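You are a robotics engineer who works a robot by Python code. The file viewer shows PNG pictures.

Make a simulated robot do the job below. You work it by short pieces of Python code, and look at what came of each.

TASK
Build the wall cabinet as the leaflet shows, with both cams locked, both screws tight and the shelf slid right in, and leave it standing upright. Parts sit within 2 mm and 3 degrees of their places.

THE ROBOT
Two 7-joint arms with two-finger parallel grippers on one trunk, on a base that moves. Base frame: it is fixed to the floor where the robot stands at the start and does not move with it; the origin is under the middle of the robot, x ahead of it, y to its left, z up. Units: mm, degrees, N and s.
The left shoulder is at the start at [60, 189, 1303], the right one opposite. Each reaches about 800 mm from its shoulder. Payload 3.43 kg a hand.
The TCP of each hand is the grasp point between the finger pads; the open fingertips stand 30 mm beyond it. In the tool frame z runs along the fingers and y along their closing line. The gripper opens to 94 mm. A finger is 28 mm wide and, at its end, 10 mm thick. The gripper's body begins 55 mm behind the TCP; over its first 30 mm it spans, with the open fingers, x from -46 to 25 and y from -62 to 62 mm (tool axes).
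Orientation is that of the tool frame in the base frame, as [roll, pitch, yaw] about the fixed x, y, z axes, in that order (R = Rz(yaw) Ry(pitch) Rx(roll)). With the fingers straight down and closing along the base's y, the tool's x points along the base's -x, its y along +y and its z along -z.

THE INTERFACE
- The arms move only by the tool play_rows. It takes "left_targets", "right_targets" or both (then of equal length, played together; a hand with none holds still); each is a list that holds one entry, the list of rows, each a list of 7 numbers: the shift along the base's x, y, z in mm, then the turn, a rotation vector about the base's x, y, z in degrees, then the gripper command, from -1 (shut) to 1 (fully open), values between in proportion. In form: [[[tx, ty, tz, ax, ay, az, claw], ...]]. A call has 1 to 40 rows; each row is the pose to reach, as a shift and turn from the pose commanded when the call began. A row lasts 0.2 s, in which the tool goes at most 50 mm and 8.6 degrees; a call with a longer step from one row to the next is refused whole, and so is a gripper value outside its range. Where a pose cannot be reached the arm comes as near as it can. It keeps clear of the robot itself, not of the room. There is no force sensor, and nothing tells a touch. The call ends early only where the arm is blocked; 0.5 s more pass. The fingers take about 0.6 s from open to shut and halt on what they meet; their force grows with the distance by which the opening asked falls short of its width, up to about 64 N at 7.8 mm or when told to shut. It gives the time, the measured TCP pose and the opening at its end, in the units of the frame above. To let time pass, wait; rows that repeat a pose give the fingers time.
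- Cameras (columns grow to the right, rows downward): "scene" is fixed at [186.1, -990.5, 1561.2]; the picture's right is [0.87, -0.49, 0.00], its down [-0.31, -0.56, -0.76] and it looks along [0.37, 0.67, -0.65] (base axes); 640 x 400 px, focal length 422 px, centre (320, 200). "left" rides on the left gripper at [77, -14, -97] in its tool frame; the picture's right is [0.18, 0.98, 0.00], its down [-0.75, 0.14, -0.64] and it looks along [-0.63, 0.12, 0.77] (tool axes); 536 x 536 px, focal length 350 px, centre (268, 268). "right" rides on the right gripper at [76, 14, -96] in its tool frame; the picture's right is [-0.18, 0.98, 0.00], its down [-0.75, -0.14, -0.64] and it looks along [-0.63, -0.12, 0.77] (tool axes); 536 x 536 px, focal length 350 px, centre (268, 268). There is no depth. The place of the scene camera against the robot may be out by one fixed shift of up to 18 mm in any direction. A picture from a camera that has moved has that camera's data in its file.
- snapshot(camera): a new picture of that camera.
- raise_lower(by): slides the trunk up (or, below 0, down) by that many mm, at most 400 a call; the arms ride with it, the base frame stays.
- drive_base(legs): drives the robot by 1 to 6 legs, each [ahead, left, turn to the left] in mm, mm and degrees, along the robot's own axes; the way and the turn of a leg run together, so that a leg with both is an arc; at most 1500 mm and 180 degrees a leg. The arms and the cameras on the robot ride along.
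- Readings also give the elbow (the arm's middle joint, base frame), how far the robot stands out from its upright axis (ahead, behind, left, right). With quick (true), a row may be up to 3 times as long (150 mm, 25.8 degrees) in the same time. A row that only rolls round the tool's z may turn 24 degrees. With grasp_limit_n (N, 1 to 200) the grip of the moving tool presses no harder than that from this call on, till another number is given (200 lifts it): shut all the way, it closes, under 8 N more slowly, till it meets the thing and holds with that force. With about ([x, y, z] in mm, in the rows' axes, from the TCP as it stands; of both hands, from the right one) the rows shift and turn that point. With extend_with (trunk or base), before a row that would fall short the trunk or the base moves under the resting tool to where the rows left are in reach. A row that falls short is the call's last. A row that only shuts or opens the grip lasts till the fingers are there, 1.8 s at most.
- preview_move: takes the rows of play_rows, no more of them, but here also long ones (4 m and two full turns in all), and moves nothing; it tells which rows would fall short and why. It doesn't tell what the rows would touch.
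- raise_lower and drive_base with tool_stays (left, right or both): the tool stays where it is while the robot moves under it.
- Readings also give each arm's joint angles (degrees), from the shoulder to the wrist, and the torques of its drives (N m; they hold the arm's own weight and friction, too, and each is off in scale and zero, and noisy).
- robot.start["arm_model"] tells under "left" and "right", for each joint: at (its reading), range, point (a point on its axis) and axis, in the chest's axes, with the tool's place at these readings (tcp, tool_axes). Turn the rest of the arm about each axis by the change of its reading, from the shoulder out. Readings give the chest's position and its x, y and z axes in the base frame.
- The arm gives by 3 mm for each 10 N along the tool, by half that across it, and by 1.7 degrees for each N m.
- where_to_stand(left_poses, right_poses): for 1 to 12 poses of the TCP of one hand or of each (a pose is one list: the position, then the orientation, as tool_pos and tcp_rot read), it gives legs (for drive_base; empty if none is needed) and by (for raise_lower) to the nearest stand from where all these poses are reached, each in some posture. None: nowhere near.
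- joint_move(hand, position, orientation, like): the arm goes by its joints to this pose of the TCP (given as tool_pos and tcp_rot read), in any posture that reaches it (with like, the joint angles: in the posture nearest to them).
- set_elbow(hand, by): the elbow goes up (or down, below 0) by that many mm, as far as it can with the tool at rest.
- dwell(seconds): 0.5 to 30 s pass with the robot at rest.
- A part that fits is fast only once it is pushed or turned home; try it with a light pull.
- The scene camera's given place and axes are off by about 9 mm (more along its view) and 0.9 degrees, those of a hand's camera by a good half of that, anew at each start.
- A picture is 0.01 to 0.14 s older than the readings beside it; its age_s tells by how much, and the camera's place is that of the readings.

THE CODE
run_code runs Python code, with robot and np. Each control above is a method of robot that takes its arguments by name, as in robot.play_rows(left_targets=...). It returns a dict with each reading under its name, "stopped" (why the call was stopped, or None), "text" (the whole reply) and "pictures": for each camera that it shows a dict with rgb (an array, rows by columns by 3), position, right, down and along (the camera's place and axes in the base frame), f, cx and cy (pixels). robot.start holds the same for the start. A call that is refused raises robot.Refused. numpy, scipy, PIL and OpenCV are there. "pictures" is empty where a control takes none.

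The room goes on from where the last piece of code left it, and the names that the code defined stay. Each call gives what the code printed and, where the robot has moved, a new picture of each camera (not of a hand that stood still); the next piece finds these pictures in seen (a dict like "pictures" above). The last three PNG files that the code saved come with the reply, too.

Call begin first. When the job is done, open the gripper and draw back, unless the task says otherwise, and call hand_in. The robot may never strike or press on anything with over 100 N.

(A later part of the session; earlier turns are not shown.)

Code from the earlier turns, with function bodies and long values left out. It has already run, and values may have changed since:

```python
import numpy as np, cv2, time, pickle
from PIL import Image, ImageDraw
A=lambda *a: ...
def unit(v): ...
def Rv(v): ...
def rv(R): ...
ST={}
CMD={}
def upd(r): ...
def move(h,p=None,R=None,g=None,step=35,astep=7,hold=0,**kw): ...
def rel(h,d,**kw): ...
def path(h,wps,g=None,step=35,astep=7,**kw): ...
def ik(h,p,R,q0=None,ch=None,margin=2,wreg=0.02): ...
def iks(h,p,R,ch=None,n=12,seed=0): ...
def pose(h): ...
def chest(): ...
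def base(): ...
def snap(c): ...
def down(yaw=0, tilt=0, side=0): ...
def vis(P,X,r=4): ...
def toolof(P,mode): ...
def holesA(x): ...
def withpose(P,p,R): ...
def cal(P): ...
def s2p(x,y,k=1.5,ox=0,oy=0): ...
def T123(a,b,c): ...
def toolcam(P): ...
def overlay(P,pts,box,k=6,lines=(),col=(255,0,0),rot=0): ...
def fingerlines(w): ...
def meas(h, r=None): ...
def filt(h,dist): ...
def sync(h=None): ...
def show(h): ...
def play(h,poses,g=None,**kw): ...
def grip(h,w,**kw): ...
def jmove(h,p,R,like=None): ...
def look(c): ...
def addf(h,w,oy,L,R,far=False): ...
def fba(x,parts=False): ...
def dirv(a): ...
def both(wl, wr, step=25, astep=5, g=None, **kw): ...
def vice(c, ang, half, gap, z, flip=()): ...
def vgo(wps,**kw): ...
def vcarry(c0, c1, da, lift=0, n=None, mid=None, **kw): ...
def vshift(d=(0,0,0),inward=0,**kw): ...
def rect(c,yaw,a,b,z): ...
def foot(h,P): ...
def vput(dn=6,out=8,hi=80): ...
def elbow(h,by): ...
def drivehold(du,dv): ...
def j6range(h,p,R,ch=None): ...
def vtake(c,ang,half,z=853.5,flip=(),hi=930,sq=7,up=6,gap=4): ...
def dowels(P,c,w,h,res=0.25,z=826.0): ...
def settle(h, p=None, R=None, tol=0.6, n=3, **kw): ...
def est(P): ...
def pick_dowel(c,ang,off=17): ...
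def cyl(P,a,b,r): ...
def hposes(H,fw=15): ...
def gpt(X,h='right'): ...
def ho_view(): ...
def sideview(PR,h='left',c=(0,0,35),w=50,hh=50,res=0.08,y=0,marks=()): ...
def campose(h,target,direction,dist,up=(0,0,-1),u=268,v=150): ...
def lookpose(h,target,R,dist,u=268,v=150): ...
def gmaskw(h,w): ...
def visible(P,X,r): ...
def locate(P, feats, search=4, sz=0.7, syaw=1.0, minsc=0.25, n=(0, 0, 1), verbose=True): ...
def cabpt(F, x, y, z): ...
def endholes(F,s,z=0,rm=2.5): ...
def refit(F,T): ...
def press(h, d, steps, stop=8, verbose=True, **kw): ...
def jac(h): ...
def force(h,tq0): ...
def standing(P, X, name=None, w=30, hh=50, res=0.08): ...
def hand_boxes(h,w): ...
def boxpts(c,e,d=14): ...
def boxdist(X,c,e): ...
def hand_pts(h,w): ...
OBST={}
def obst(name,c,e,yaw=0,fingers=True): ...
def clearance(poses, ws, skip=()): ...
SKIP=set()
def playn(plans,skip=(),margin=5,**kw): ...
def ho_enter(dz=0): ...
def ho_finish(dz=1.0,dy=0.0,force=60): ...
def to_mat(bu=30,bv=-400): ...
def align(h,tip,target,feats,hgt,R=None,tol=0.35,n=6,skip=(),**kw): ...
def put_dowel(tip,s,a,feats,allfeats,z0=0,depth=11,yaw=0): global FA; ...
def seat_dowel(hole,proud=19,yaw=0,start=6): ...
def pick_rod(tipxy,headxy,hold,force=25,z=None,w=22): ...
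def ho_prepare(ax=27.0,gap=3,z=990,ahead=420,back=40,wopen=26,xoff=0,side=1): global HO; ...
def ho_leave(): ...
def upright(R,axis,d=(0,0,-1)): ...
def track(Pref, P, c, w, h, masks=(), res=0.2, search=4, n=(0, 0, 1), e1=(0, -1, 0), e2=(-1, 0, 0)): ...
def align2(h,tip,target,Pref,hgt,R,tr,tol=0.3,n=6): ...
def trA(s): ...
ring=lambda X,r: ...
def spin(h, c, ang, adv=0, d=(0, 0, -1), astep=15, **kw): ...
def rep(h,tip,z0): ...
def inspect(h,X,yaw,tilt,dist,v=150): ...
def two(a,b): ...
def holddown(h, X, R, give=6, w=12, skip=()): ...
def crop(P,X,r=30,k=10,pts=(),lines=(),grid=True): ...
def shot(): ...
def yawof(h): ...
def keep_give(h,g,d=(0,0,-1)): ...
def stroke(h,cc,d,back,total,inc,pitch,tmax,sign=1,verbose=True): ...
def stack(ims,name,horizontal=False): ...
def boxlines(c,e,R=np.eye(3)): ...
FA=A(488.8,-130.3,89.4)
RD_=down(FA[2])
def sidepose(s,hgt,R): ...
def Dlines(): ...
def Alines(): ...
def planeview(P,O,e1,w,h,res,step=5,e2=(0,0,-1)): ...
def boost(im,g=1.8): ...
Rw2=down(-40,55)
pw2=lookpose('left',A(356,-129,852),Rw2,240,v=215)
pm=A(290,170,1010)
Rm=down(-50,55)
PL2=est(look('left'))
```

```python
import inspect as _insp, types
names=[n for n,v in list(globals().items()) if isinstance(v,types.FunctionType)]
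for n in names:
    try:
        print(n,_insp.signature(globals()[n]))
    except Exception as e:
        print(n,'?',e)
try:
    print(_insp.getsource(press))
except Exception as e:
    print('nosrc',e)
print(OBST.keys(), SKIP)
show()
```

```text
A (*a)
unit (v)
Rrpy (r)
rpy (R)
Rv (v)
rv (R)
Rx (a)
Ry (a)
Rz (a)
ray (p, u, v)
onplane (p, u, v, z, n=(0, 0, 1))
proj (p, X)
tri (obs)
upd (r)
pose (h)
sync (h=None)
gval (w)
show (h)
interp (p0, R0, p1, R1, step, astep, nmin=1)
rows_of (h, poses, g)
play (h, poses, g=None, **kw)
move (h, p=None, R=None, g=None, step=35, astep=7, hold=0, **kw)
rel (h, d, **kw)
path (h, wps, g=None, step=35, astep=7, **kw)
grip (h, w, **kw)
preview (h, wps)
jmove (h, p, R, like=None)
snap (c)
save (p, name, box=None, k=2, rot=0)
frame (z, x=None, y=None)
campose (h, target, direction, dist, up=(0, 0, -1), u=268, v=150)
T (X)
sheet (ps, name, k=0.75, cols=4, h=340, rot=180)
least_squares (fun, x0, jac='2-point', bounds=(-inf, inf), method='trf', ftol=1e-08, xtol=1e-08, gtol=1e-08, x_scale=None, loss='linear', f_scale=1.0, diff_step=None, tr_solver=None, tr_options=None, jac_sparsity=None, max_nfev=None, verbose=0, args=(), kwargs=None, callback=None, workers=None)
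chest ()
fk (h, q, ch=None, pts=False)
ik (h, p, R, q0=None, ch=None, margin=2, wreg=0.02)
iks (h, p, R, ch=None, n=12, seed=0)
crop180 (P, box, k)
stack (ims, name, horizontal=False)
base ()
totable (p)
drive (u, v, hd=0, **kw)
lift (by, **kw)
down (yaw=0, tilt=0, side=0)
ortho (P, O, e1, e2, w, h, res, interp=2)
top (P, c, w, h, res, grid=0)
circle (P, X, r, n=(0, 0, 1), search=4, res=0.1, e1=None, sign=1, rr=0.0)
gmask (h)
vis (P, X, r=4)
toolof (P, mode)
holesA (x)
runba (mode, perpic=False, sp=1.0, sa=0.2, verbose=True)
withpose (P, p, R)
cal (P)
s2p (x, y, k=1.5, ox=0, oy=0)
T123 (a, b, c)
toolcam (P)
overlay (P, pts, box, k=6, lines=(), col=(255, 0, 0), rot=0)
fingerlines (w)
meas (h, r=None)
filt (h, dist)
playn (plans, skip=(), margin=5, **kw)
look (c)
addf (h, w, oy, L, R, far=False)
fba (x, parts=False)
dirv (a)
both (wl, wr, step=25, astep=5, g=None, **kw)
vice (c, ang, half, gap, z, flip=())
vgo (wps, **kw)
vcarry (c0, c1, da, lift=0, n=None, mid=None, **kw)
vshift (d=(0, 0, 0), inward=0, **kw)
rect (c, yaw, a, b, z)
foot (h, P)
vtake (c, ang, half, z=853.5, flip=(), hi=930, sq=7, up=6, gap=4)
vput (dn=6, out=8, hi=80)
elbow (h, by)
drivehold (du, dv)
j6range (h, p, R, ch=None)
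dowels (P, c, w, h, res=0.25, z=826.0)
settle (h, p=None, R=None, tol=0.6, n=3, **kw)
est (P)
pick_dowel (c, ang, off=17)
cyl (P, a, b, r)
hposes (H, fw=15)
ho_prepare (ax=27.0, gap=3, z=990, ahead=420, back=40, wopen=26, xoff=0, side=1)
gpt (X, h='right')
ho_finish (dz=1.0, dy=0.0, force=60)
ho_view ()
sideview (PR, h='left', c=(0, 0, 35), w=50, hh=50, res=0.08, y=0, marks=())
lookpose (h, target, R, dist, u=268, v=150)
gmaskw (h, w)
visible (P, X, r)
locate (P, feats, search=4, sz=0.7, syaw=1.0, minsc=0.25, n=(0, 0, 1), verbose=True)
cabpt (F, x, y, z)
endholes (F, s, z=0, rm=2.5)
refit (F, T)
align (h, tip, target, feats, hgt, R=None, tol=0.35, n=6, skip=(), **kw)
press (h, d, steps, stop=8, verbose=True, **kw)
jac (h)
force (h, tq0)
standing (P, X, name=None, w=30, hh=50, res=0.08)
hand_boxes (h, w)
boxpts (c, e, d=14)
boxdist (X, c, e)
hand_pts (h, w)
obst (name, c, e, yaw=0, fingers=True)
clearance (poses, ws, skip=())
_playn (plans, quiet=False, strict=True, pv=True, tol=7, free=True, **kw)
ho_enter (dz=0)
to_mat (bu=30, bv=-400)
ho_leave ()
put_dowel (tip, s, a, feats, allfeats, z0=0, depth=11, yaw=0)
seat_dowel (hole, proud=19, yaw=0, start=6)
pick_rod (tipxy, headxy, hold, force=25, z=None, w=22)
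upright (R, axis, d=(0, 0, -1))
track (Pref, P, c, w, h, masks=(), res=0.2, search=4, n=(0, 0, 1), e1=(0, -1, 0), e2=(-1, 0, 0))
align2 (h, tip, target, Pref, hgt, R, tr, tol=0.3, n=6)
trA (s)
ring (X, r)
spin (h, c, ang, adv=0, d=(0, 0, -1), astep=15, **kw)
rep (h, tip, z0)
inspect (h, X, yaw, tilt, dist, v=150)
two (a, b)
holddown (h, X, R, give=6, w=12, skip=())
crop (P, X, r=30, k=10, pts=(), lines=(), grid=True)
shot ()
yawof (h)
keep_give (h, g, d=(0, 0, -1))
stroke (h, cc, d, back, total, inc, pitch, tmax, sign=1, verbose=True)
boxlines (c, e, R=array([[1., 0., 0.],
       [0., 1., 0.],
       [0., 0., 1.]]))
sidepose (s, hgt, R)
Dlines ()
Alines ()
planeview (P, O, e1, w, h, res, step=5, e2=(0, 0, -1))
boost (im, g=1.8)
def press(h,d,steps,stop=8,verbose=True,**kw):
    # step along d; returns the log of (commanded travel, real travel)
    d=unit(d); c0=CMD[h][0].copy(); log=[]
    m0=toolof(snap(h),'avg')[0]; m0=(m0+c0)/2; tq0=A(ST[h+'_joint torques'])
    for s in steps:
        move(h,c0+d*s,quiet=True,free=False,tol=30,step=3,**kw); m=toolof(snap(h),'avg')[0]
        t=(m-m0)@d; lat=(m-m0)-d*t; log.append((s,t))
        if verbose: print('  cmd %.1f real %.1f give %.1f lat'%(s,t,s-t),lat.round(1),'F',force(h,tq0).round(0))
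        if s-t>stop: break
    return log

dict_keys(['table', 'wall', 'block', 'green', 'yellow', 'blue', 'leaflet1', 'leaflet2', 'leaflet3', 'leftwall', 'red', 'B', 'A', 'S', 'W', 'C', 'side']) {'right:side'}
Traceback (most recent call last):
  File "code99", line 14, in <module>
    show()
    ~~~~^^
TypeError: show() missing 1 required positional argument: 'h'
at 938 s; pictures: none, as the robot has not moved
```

```python
show('left'); show('right'); print(base(),chest()[0] if isinstance(chest(),tuple) else chest())
PL=look('left'); PS=snap('scene'); PR=look('right')
stack([Image.fromarray(PL['rgb']),Image.fromarray(PR['rgb']),Image.fromarray(PS['rgb'])],'now.png',horizontal=True)
```

```text
left t=938.1 p [263.9 -66.5 874.8] rpy [179.8  55.1 139.6] w 93.5 | m-c [-0.1  0.1  0.1] [ 0.  -0.  -0.1] q [ 20  81  49  87 -46 -78 -32]
right t=938.1 p [ 362.3 -124.1 1088.7] rpy [-179.9   -0.1  -90.7] w 19.8 | m-c [0.3 0.3 0.2] [-0.1 -0.1 -0.1] q [-37  32  35  80   0  33 -53]
[ -40.35 -185.64   -0.1 ] [ -35.81 -186.4  1334.9 ]
at 938 s; pictures: now.png
```

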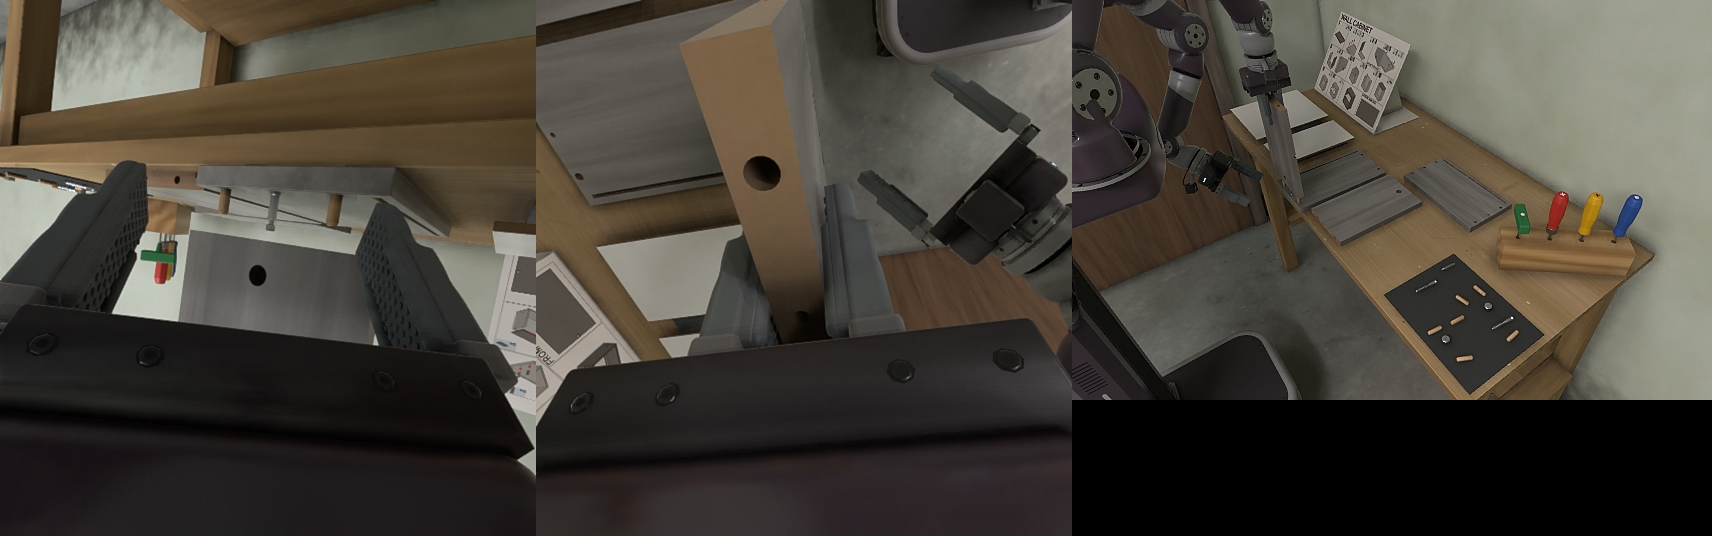

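```python
rel('right',[0.4,0,0],quiet=True,free=False)
log=press('right',(0,0,-1),[4,7,9,11,13],stop=3)
PL=est(look('left'))
stack([boost(planeview(PL,cabpt(FA,5,135,20),-dirv(FA[2]),180,90,0.1))],'joint.png')
```

```text
cmd 4.0 real 4.4 give -0.4 lat [ 0.6 -2.   0. ] F [-0. -1.  1.]
  cmd 7.0 real 6.9 give 0.1 lat [0.6 0.  0. ] F [-0. -1.  0.]
  cmd 9.0 real 9.8 give -0.8 lat [0.7 0.2 0. ] F [ 0.  0. -0.]
  cmd 11.0 real 11.1 give -0.1 lat [-0.4 -0.6  0. ] F [ 0.  0. -1.]
  cmd 13.0 real 13.7 give -0.7 lat [0.  0.1 0. ] F [-0.  0.  1.]
at 942 s; pictures: scene, right, joint.png
```

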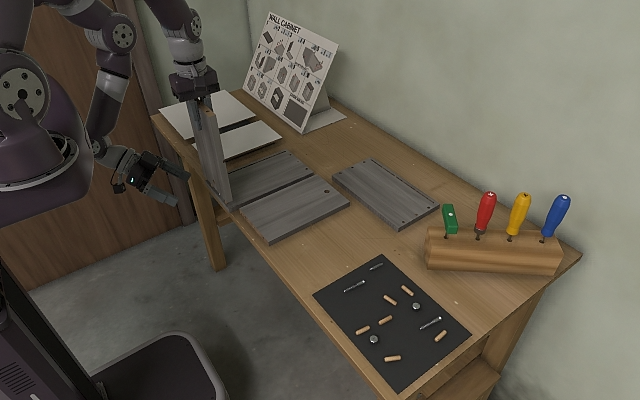

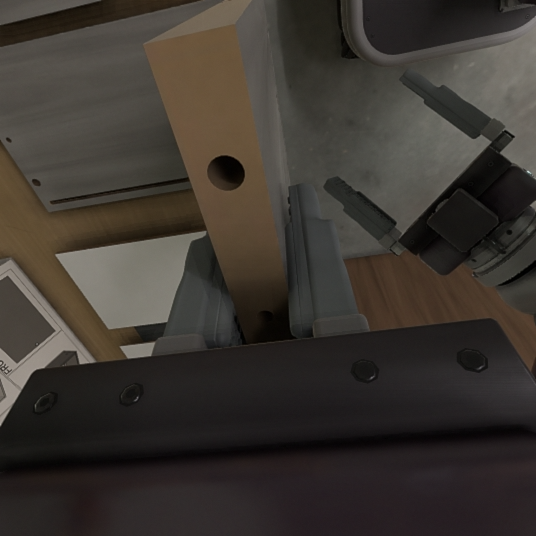

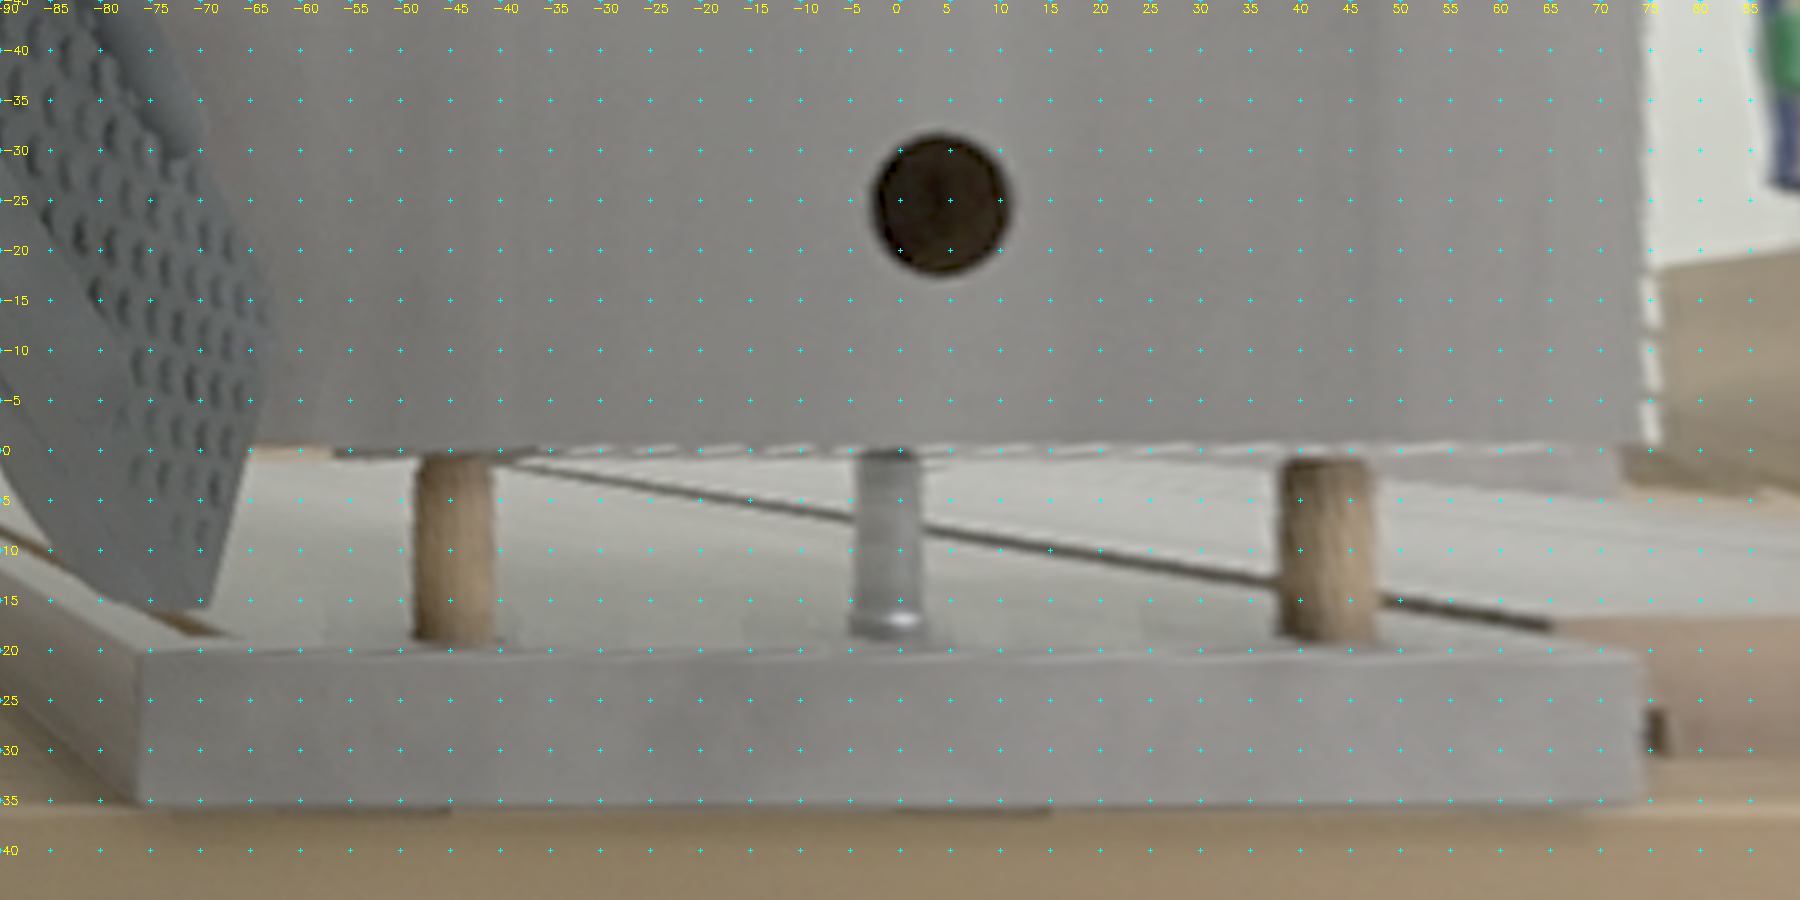

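```python
log=press('right',(0,0,-1),[2,4,6,8,10,12],stop=5)
PL=est(look('left'))
stack([boost(planeview(PL,cabpt(FA,5,135,20),-dirv(FA[2]),180,70,0.15))],'joint.png')
```

```text
cmd 2.0 real 3.0 give -1.0 lat [-0.7 -0.7  0. ] F [-1. -0. -0.]
  cmd 4.0 real 4.3 give -0.3 lat [ 0.5 -1.1  0. ] F [-1. -1.  1.]
  cmd 6.0 real 4.6 give 1.4 lat [ 0.1 -0.8  0. ] F [ 2.  0. -5.]
  cmd 8.0 real 5.4 give 2.6 lat [ 0.5 -0.9  0. ] F [ 0. -1. -6.]
  cmd 10.0 real 6.1 give 3.9 lat [ 0.9 -0.4  0. ] F [  1.  -0. -11.]
  cmd 12.0 real 6.3 give 5.7 lat [ 0.2 -0.3  0. ] F [  1.   0. -13.]
at 945 s; pictures: scene, right, joint.png
```

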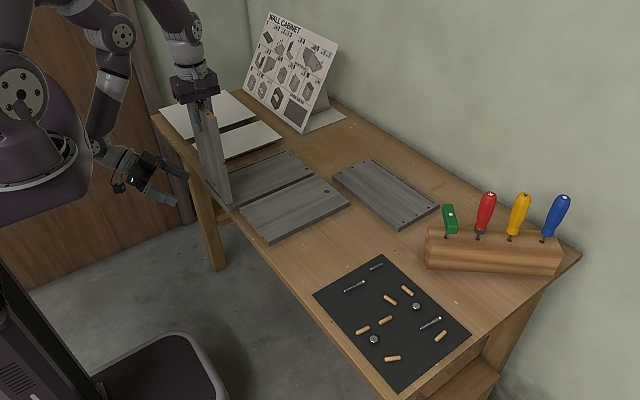

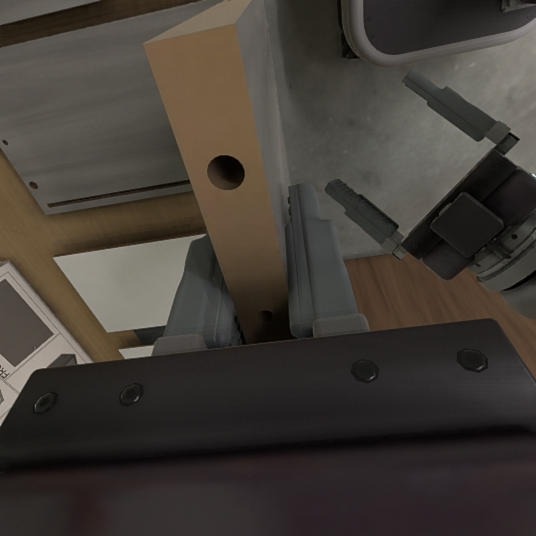

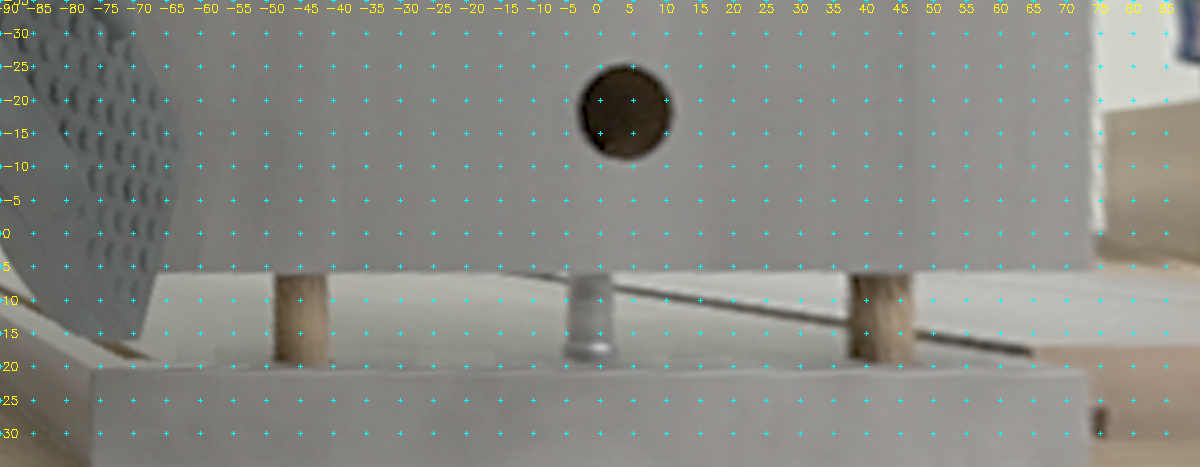

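```python
z_before=toolof(snap('right'),'avg')[0][2]; print('z',z_before,'cmd',CMD['right'][0][2])
log=press('right',(0,0,-1),[3,6,9,12,15,18,21,24],stop=10)
PL=est(look('left')); show('right')
stack([boost(planeview(PL,cabpt(FA,5,135,20),-dirv(FA[2]),180,70,0.15))],'joint.png')
```

```text
z 1068.4383885489456 cmd 1063.5150486467421
  cmd 3.0 real -0.6 give 3.6 lat [ 0.2 -0.2  0. ] F [ 1.  1. -6.]
  cmd 6.0 real -0.5 give 6.5 lat [-0.3  0.6  0. ] F [  1.   3. -11.]
  cmd 9.0 real 1.5 give 7.5 lat [0.2 0.4 0. ] F [  2.   2. -15.]
  cmd 12.0 real 2.2 give 9.8 lat [ 0.6 -0.1  0. ] F [ -1.   1. -18.]
  cmd 15.0 real 3.4 give 11.6 lat [ 0.2 -0.2  0. ] F [  1.   1. -23.]
right t=947.5 p [ 361.9 -124.5 1062.4] rpy [-179.9   -0.2  -90.8] w 19.8 | m-c [-0.5 -0.1 13.9] [-0.2 -0.1 -0.2] q [-37  36  36  77   0  31 -53]
at 947 s; pictures: scene, right, joint.png
```

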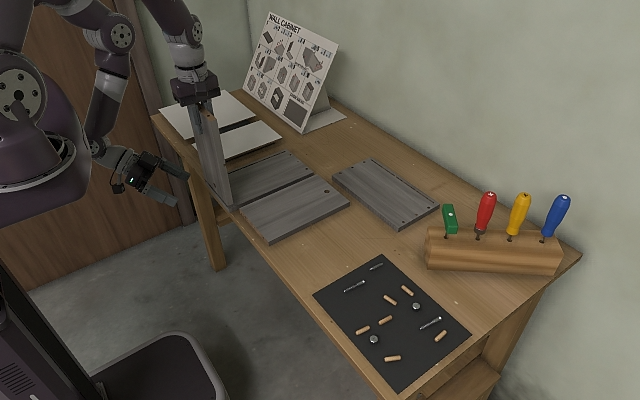

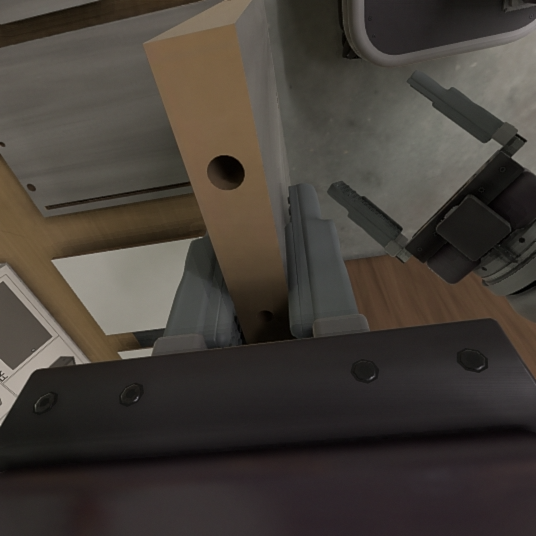

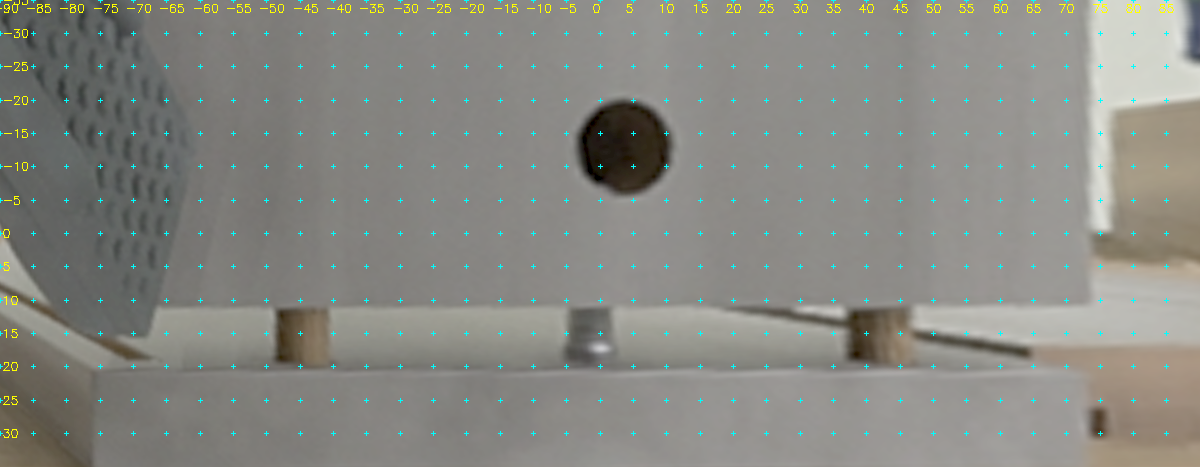

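```python
def pressto(h,d,inc,n,gmax,tq0=None):
    d=unit(d); out=[]
    for i in range(n):
        rel(h,d*inc,quiet=True,free=False,tol=40,step=3)
        m=toolof(snap(h),'avg')[0]; g=(CMD[h][0]-m)@d; out.append((m@d,g))
        print('  pos %.1f give %.1f'%(abs(m@d),g),'w',ST[h+'_grip_width'],'lat',((m-CMD[h][0])+d*g).round(1), '' if tq0 is None else force(h,tq0).round(0))
        if g>gmax: break
    return out
tq=A(ST['right_joint torques'])
pressto('right',(0,0,-1),3,6,19,tq)
PL=est(look('left')); show('right')
stack([boost(planeview(PL,cabpt(FA,5,135,20),-dirv(FA[2]),180,70,0.15))],'joint.png')
```

```text
pos 1061.9 give 16.4 w 19.8 lat [ 0.4 -0.1  0. ] [ 2.  2. -5.]
  pos 1061.6 give 19.1 w 19.8 lat [1.2 0.4 0. ] [  3.   3. -11.]
right t=948.5 p [ 362.8 -124.  1061.1] rpy [-179.8   -0.3  -90.8] w 19.8 | m-c [ 0.3  0.4 18.6] [-0.3 -0.2 -0.2] q [-37  37  35  76   0  32 -53]
at 948 s; pictures: scene, joint.png
```

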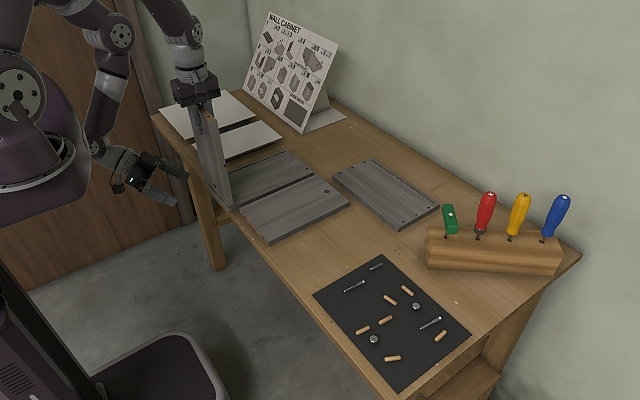

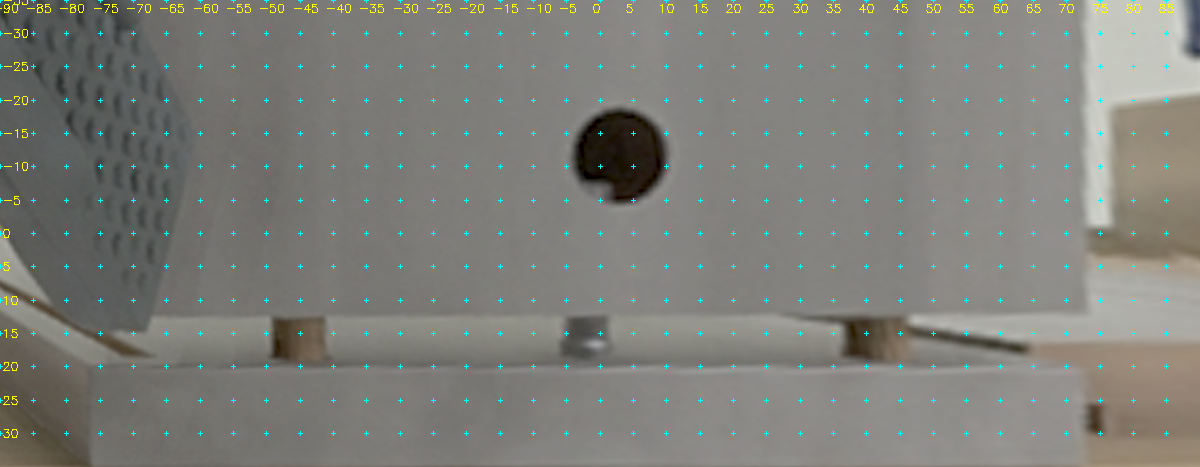

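```python
def wiggle(h,offs,d=(0,0,-1),about=None):
    c0,R0=CMD[h]; d=unit(d)
    for o,r in offs:
        Q=Rv(A(r)); p=c0+A(o) if about is None else A(about)+Q@(c0-A(about))+A(o)
        move(h,p,Q@R0,quiet=True,free=False,tol=40,step=3)
        m,Rm=toolof(snap(h),'avg'); print(o,r,'pos %.1f give %.1f'%(abs(m@d),(c0-m)@d),'lat',((m-CMD[h][0])-d*((m-CMD[h][0])@d)).round(1),rv(Rm@CMD[h][1].T).round(2))
    move(h,c0,R0,quiet=True,free=False,tol=40,step=3)
Z=(0,0,0)
wiggle('right',[((1.5,0,0),Z),((-1.5,0,0),Z),((0,1.5,0),Z),((0,-1.5,0),Z),(Z,Z)])
PL=est(look('left')); show('right')
stack([boost(planeview(PL,cabpt(FA,5,135,20),-dirv(FA[2]),180,70,0.15))],'joint.png')
```

```text
(1.5, 0, 0) (0, 0, 0) pos 1061.0 give 18.4 lat [-0.2 -0.5  0. ] [-0.18  0.02 -0.2 ]
(-1.5, 0, 0) (0, 0, 0) pos 1060.7 give 18.2 lat [2.1 0.4 0. ] [-0.17 -0.17 -0.16]
(0, 1.5, 0) (0, 0, 0) pos 1060.6 give 18.1 lat [ 1.  -0.8  0. ] [-0.26 -0.07 -0.16]
(0, -1.5, 0) (0, 0, 0) pos 1060.5 give 18.0 lat [0.7 1.5 0. ] [-0.12 -0.06 -0.1 ]
(0, 0, 0) (0, 0, 0) pos 1060.4 give 17.9 lat [0.8 0.4 0. ] [-0.15 -0.04 -0.1 ]
right t=951.3 p [ 362.7 -124.1 1060.6] rpy [-179.9   -0.2  -90.7] w 19.8 | m-c [ 0.3  0.3 18.1] [-0.2 -0.1 -0.1] q [-37  37  36  77   0  31 -53]
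at 951 s; pictures: scene, joint.png
```

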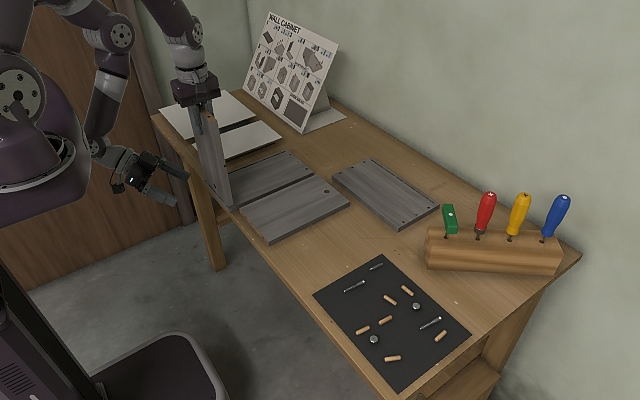

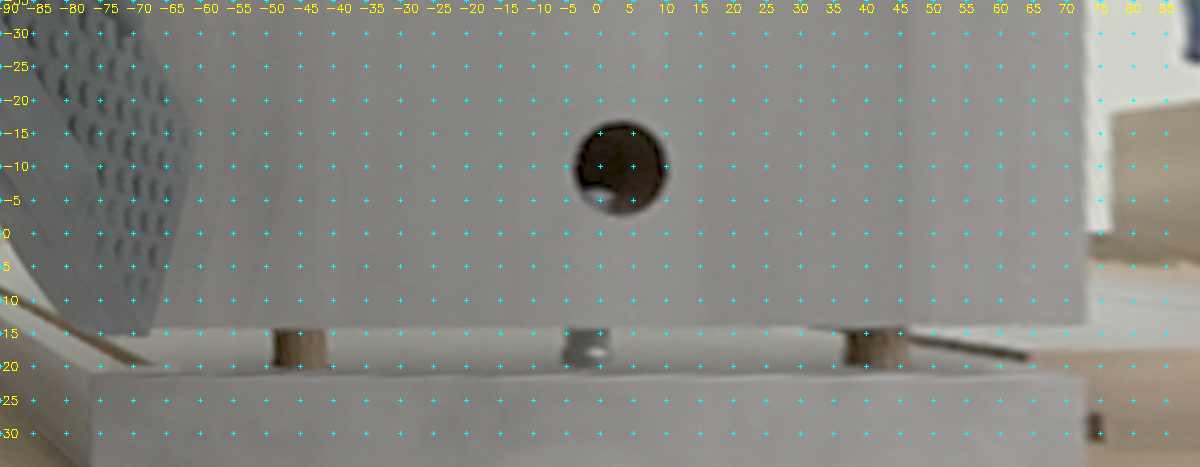

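```python
pressto('right',(0,0,-1),2,5,21.5,tq)
PL=est(look('left')); show('right')
stack([boost(planeview(PL,cabpt(FA,5,135,20),-dirv(FA[2]),180,70,0.15))],'joint.png')
```

```text
pos 1060.4 give 19.9 w 19.8 lat [0.7 0.4 0. ] [  2.   2. -12.]
  pos 1060.1 give 21.6 w 19.8 lat [ 1.  -0.2  0. ] [  2.   2. -13.]
right t=952.2 p [ 362.2 -124.2 1060.4] rpy [-179.9   -0.2  -90.7] w 19.8 | m-c [-0.2  0.2 21.9] [-0.2 -0.1 -0.1] q [-37  37  35  76   0  31 -53]
at 952 s; pictures: scene, joint.png
```

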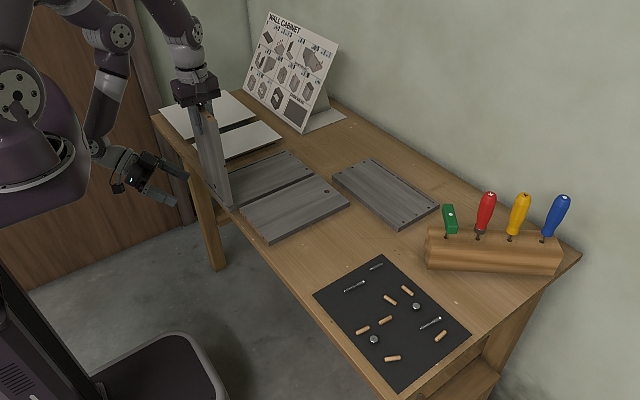

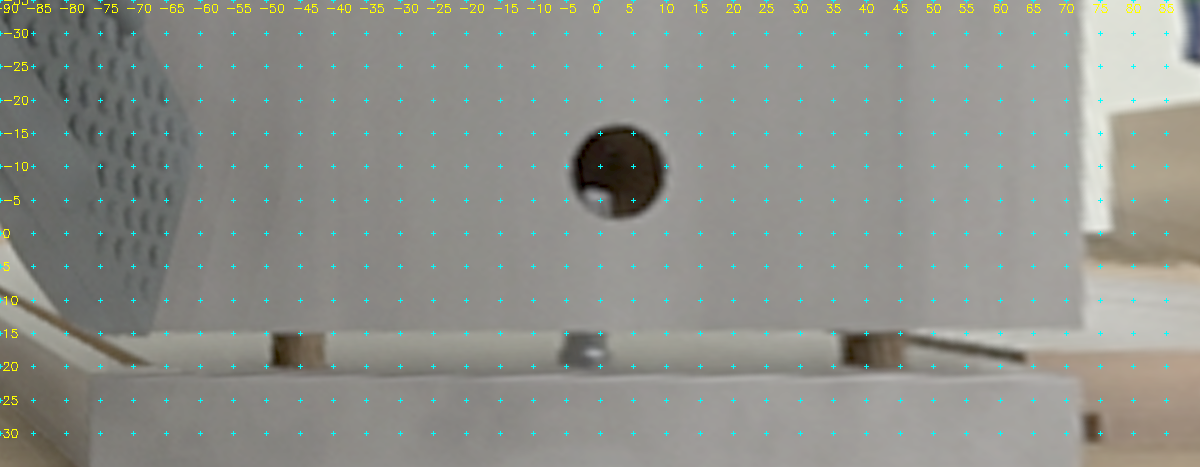

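```python
c0=CMD['right'][0].copy(); LOG=[]
for s in [0,4,8,12,16,20,24,20,16,12,8,4]:
    move('right',c0+A(0,0,s),quiet=True,free=False,tol=40,step=3)
    m,Rm=toolof(snap('right'),'avg'); LOG.append((m[2]-CMD['right'][0][2],m[2],A(ST['right_joint torques']),jac('right')))
    print(s,'give %.1f z %.1f'%LOG[-1][:2],LOG[-1][2],(m-CMD['right'][0]).round(1),rv(Rm@CMD['right'][1].T).round(2))
t0=LOG[6][2]; J=LOG[6][3]; print(J.round(3))
for g,z,t,J in LOG:
    print('%.1f'%g,np.linalg.lstsq(J.T,t-t0,rcond=None)[0].round(1),((t-t0)/J[2]).round(0))
```

```text
0 give 21.5 z 1060.0 [-0.18  4.53  2.59  3.42  0.14 -1.45  0.02] [ 1.  -0.2 21.5] [-0.18 -0.06 -0.13]
4 give 17.5 z 1060.0 [ 0.22  1.59  1.81  2.91  0.25 -1.18 -0.15] [ 1.  -0.2 17.5] [-0.17 -0.06 -0.13]
8 give 13.5 z 1060.0 [ 0.06 -2.56 -0.68  0.61  0.3  -1.18 -0.19] [ 1.1 -0.2 13.5] [-0.07 -0.02 -0.12]
12 give 9.2 z 1059.8 [ 0.82 -5.65 -1.95 -0.3   0.2  -0.56 -0.24] [ 0.2 -0.1  9.2] [ 0.04 -0.1  -0.14]
16 give 5.2 z 1059.7 [ 0.94 -9.54 -4.18 -1.64  0.14 -0.23 -0.23] [ 0.1 -0.1  5.2] [ 0.06 -0.09 -0.15]
20 give 1.0 z 1059.5 [  0.5  -13.43  -6.1   -3.81   0.32   0.09  -0.16] [ 0.8 -1.7  1. ] [ 0.19  0.02 -0.02]
24 give -2.9 z 1059.6 [  0.84 -16.34  -8.47  -5.99   0.04   0.22  -0.07] [ 0.4 -2.  -2.9] [ 0.2   0.06 -0.09]
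20 give 1.0 z 1059.5 [  0.37 -13.81  -6.39  -4.44  -0.1   -0.1    0.05] [ 0.8 -1.9  1. ] [ 0.2   0.03 -0.09]
16 give 5.0 z 1059.5 [ 0.47 -8.55 -4.47 -2.9  -0.21 -0.21  0.18] [ 0.9 -2.   5. ] [ 0.13  0.03 -0.09]
12 give 9.0 z 1059.5 [ 0.16 -3.97 -2.05 -1.15 -0.14 -0.72  0.21] [ 1. -2.  9.] [ 0.19  0.03 -0.08]
8 give 12.9 z 1059.4 [ 0.06 -1.34 -0.68  0.04 -0.02 -0.89  0.19] [ 0.9 -1.9 12.9] [ 0.21 -0.04 -0.08]
4 give 16.8 z 1059.3 [-0.34  2.13  1.23  1.73  0.29 -1.11 -0.08] [ 0.9 -1.7 16.8] [ 0.2  -0.06 -0.08]
[[ 0.25 -0.22 -0.33 -0.34 -0.06 -0.17  0.  ]
 [-0.34 -0.16 -0.24 -0.25  0.08 -0.12 -0.  ]
 [ 0.   -0.42 -0.33 -0.17 -0.   -0.    0.  ]
 [-0.   -0.59 -0.59 -0.59  0.41 -0.59  0.  ]
 [-0.    0.81  0.81  0.81  0.3   0.81  0.  ]
 [-1.   -0.   -0.   -0.   -0.86 -0.   -1.  ]]
21.5 [  0.3   3.2 -47.5  -0.2  -0.6  -0.1] [   -795.     -49.     -33.     -55.    -171.   -6740. 1225124.]
17.5 [ -2.9  -0.8 -40.1   1.   -0.9   0.1] [   -493.     -42.     -31.     -53.    -365. -157607. -909106.]
13.5 [ -2.4   0.1 -31.7   1.1  -0.8   0.1] [    -728.      -32.      -24.      -39.     -770.   -15162. -2342619.]
9.2 [ -2.8  -2.6 -23.6   1.2  -0.5   0.2] [     -19.      -25.      -20.      -34.     -682.    -2493. -7199754.]
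5.2 [ -3.9  -3.7 -14.1   1.2  -0.6   0.2] [     103.      -16.      -13.      -26.     -465.    -4208. -4630274.]
1.0 [-3.9 -2.1 -5.8  1.  -0.4  0.1] [     -493.        -7.        -7.       -13.     -5094.      -453.
 -60036806.]
-2.9 [0. 0. 0. 0. 0. 0.] [ 0. -0. -0. -0. -0. -0.  0.]
1.0 [-3.4 -0.7 -5.9 -0.1 -1.2 -0.1] [    -666.       -6.       -6.       -9.     2367.    -1323. 23945842.]
5.0 [  1.6   3.  -18.   -1.3  -0.3  -0.3] [    -427.      -18.      -12.      -19.     2558.    -6294. 11650981.]
9.0 [  2.2   4.4 -29.1  -1.3  -0.4  -0.3] [   -684.     -29.     -19.     -29.    1407.    8054. 7470520.]
12.9 [  2.4   4.7 -35.   -1.1  -0.3  -0.3] [    -749.      -35.      -24.      -36.     1281.   -10554. 21191694.]
16.8 [  2.1   4.8 -42.7  -0.2   0.2   0. ] [  -1142.     -43.     -29.     -46.   -1820.   51887. -305471.]
at 960 s; pictures: scene
```

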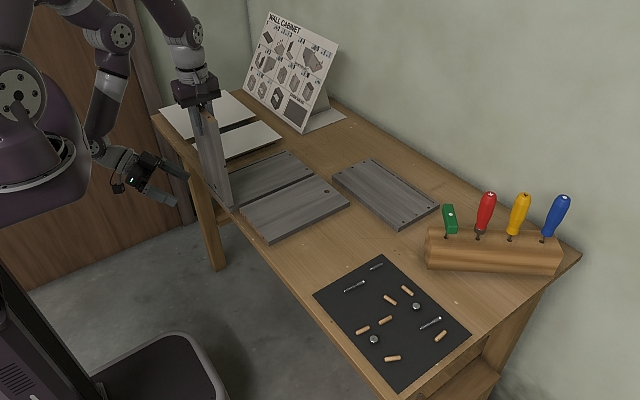

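```python
def gapview(O=None,e1=None,w=180,h=40,res=0.1,cam='left'):
    PL=est(look(cam)); return boost(planeview(PL,cabpt(FA,5,135,5) if O is None else O,-dirv(FA[2]) if e1 is None else e1,w,h,res))
g0=gapview()
keep_give('right',20); 
for i in range(2):
    upd(robot.dwell(seconds=10)); m,Rm=toolof(snap('right'),'avg'); print(m.round(1),(m-CMD['right'][0]).round(1))
g1=gapview(); stack([g0,g1],'joint.png')
```

```text
DEVIATION 20.123187620644934 0.2565306865900259
right t=960.2 p [ 362.6 -125.8 1059.4] rpy [-179.9    0.2  -90.7] w 19.8 | m-c [ 0.2 -1.4 20.1] [ 0.2 -0.1 -0.1] q [-36  37  36  77   0  31 -53]
Traceback (most recent call last):
  File "code110", line 5, in <module>
    keep_give('right',20);
    ~~~~~~~~~^^^^^^^^^^^^
  File "code81", line 5, in keep_give
    if abs(cur-g)>1.0: rel(h,d*(g-cur),quiet=True,free=False,tol=20,step=2)
                       ~~~^^^^^^^^^^^^^^^^^^^^^^^^^^^^^^^^^^^^^^^^^^^^^^^^^
Stop: deviation
at 960 s; pictures: scene
```

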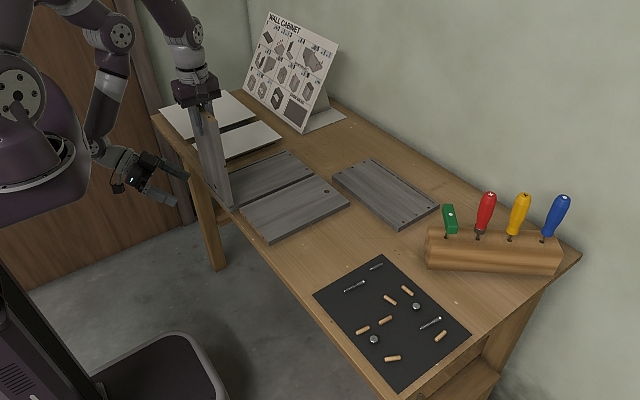

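```python
def keep_give(h,g,d=(0,0,-1)):
    d=unit(d); m=toolof(snap(h),'avg')[0]; cur=(CMD[h][0]-m)@d
    if abs(cur-g)>1.0: rel(h,d*(g-cur),quiet=True,free=False,tol=40,step=2)
for i in range(2):
    upd(robot.dwell(seconds=10)); m,Rm=toolof(snap('right'),'avg'); print(m.round(1),(m-CMD['right'][0]).round(1),ST['right_joint torques'])
g1=gapview(); stack([g0,g1],'joint.png')
```

```text
[ 363.4 -125.8 1059.1] [ 0.9 -1.4 19.8] [-0.35, 3.53, 2.15, 2.86, 0.32, -1.42, -0.11]
[ 363.  -125.9 1058.1] [ 0.6 -1.5 18.8] [-0.09, 2.88, 2.11, 2.95, 0.27, -1.28, -0.08]
at 980 s; pictures: scene, joint.png
```

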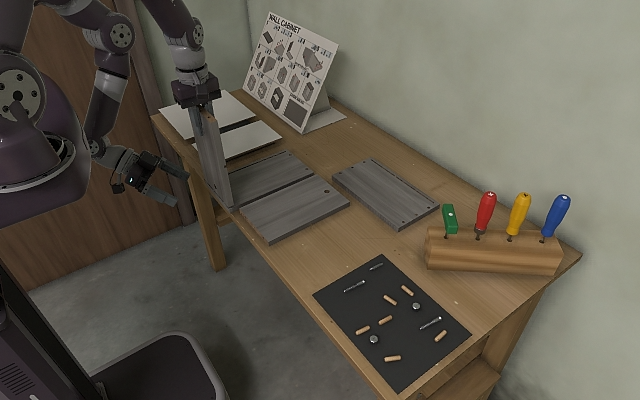

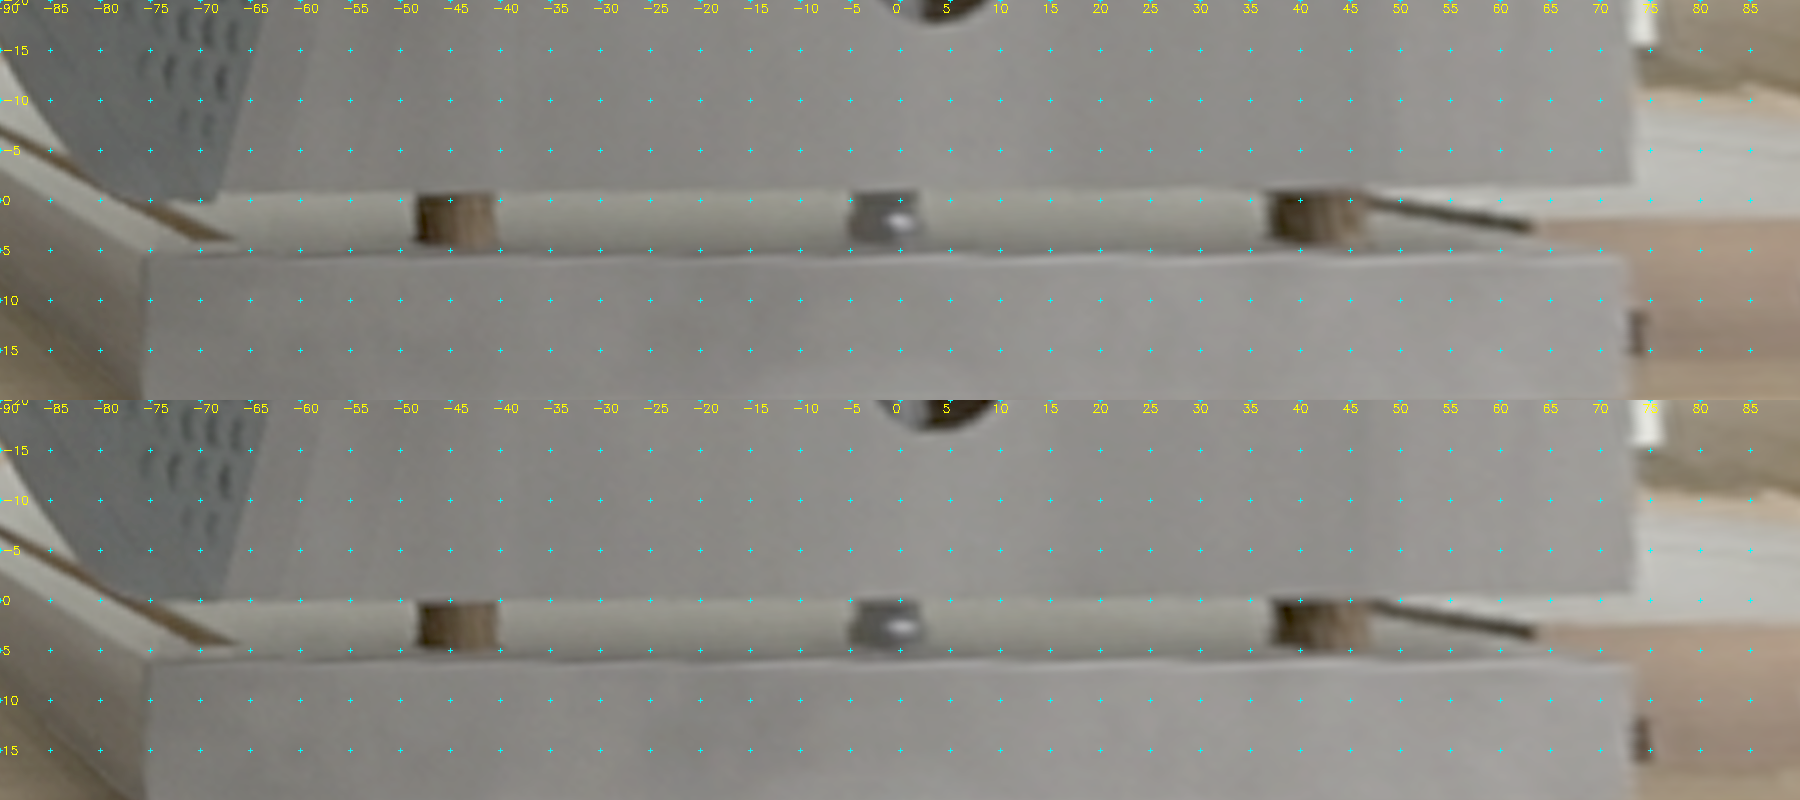

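```python
keep_give('right',22)
Jc=cabpt(FA,0,127,0)
wiggle('right',[(Z,(0.7,0,0)),(Z,(-0.7,0,0)),(Z,(0.7,0,0)),(Z,(-0.7,0,0)),(Z,Z)],about=Jc)
g2=gapview(); stack([g1,g2],'joint.png'); print(ST['right_joint torques'])
```

```text
NOTE ['stopped in row 2 (right hand): the arm was blocked; the commanded pose is now the measured one']
STOPPED stopped in row 2 (right hand): the arm was blocked; the commanded pose is now the measured one
right t=981.2 p [ 368.5 -124.  1058.7] rpy [-180.     0.3  -90.8] w 19.8 | m-c [ 6.1  0.4 22.6] [ 0.3  0.  -0.2] q [-36  36  36  77   0  31 -53]
Traceback (most recent call last):
  File "code112", line 2, in <module>
    keep_give('right',22)
    ~~~~~~~~~^^^^^^^^^^^^
  File "code111", line 4, in keep_give
    if abs(cur-g)>1.0: rel(h,d*(g-cur),quiet=True,free=False,tol=40,step=2)
                       ~~~^^^^^^^^^^^^^^^^^^^^^^^^^^^^^^^^^^^^^^^^^^^^^^^^^
Stop: stopped in row 2 (right hand): the arm was blocked; the commanded pose is now the measured one
at 981 s; pictures: scene, right, left
```

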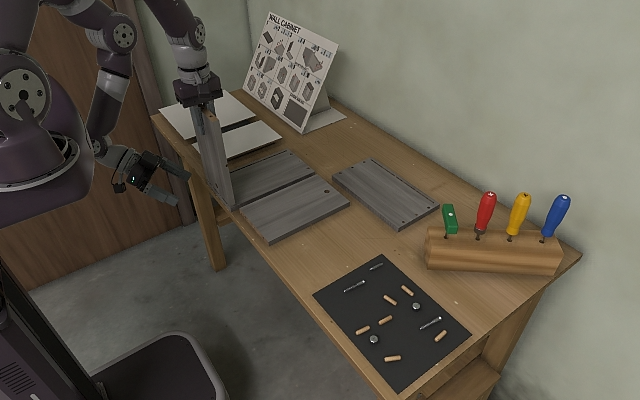

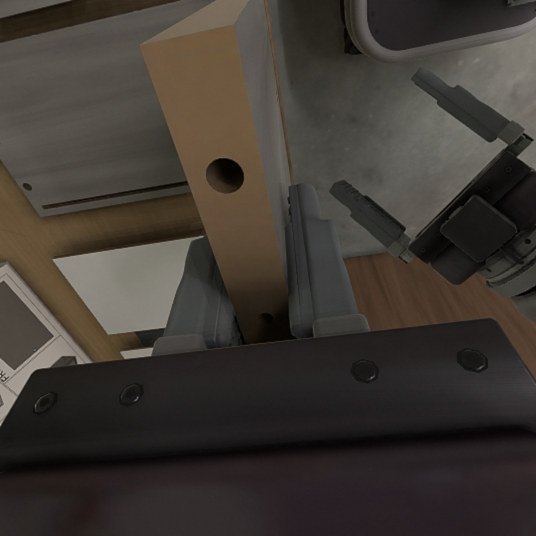

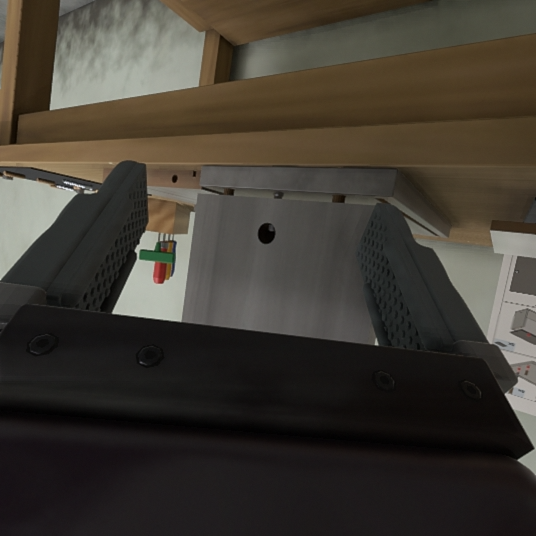

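```python
sync('right'); show('right'); show('left'); print(ST['right_joint torques'],chest()[0],base())
m,Rm=toolof(snap('right'),'avg'); print(m,rv(Rm@RD_.T))
g2=gapview(); stack([g1,g2],'joint.png')
```

```text
right t=981.2 p [ 368.5 -124.  1058.7] rpy [-180.     0.3  -90.8] w 19.8 | m-c [0. 0. 0.] [0. 0. 0.] q [-36  36  36  77   0  31 -53]
left t=981.2 p [263.9 -66.5 874.8] rpy [179.8  55.1 139.6] w 93.5 | m-c [-0.1  0.1  0.1] [ 0.  -0.  -0.1] q [ 20  81  49  87 -46 -78 -32]
[0.61, -13.65, -7.07, -5.12, 0.16, -0.01, -0.22] [ -34.75 -185.93 1334.7 ] [ -40.23 -185.45   -0.1 ]
[ 368.72 -123.87 1058.94] [ 0.27  0.02 -0.19]
at 981 s; pictures: joint.png
```

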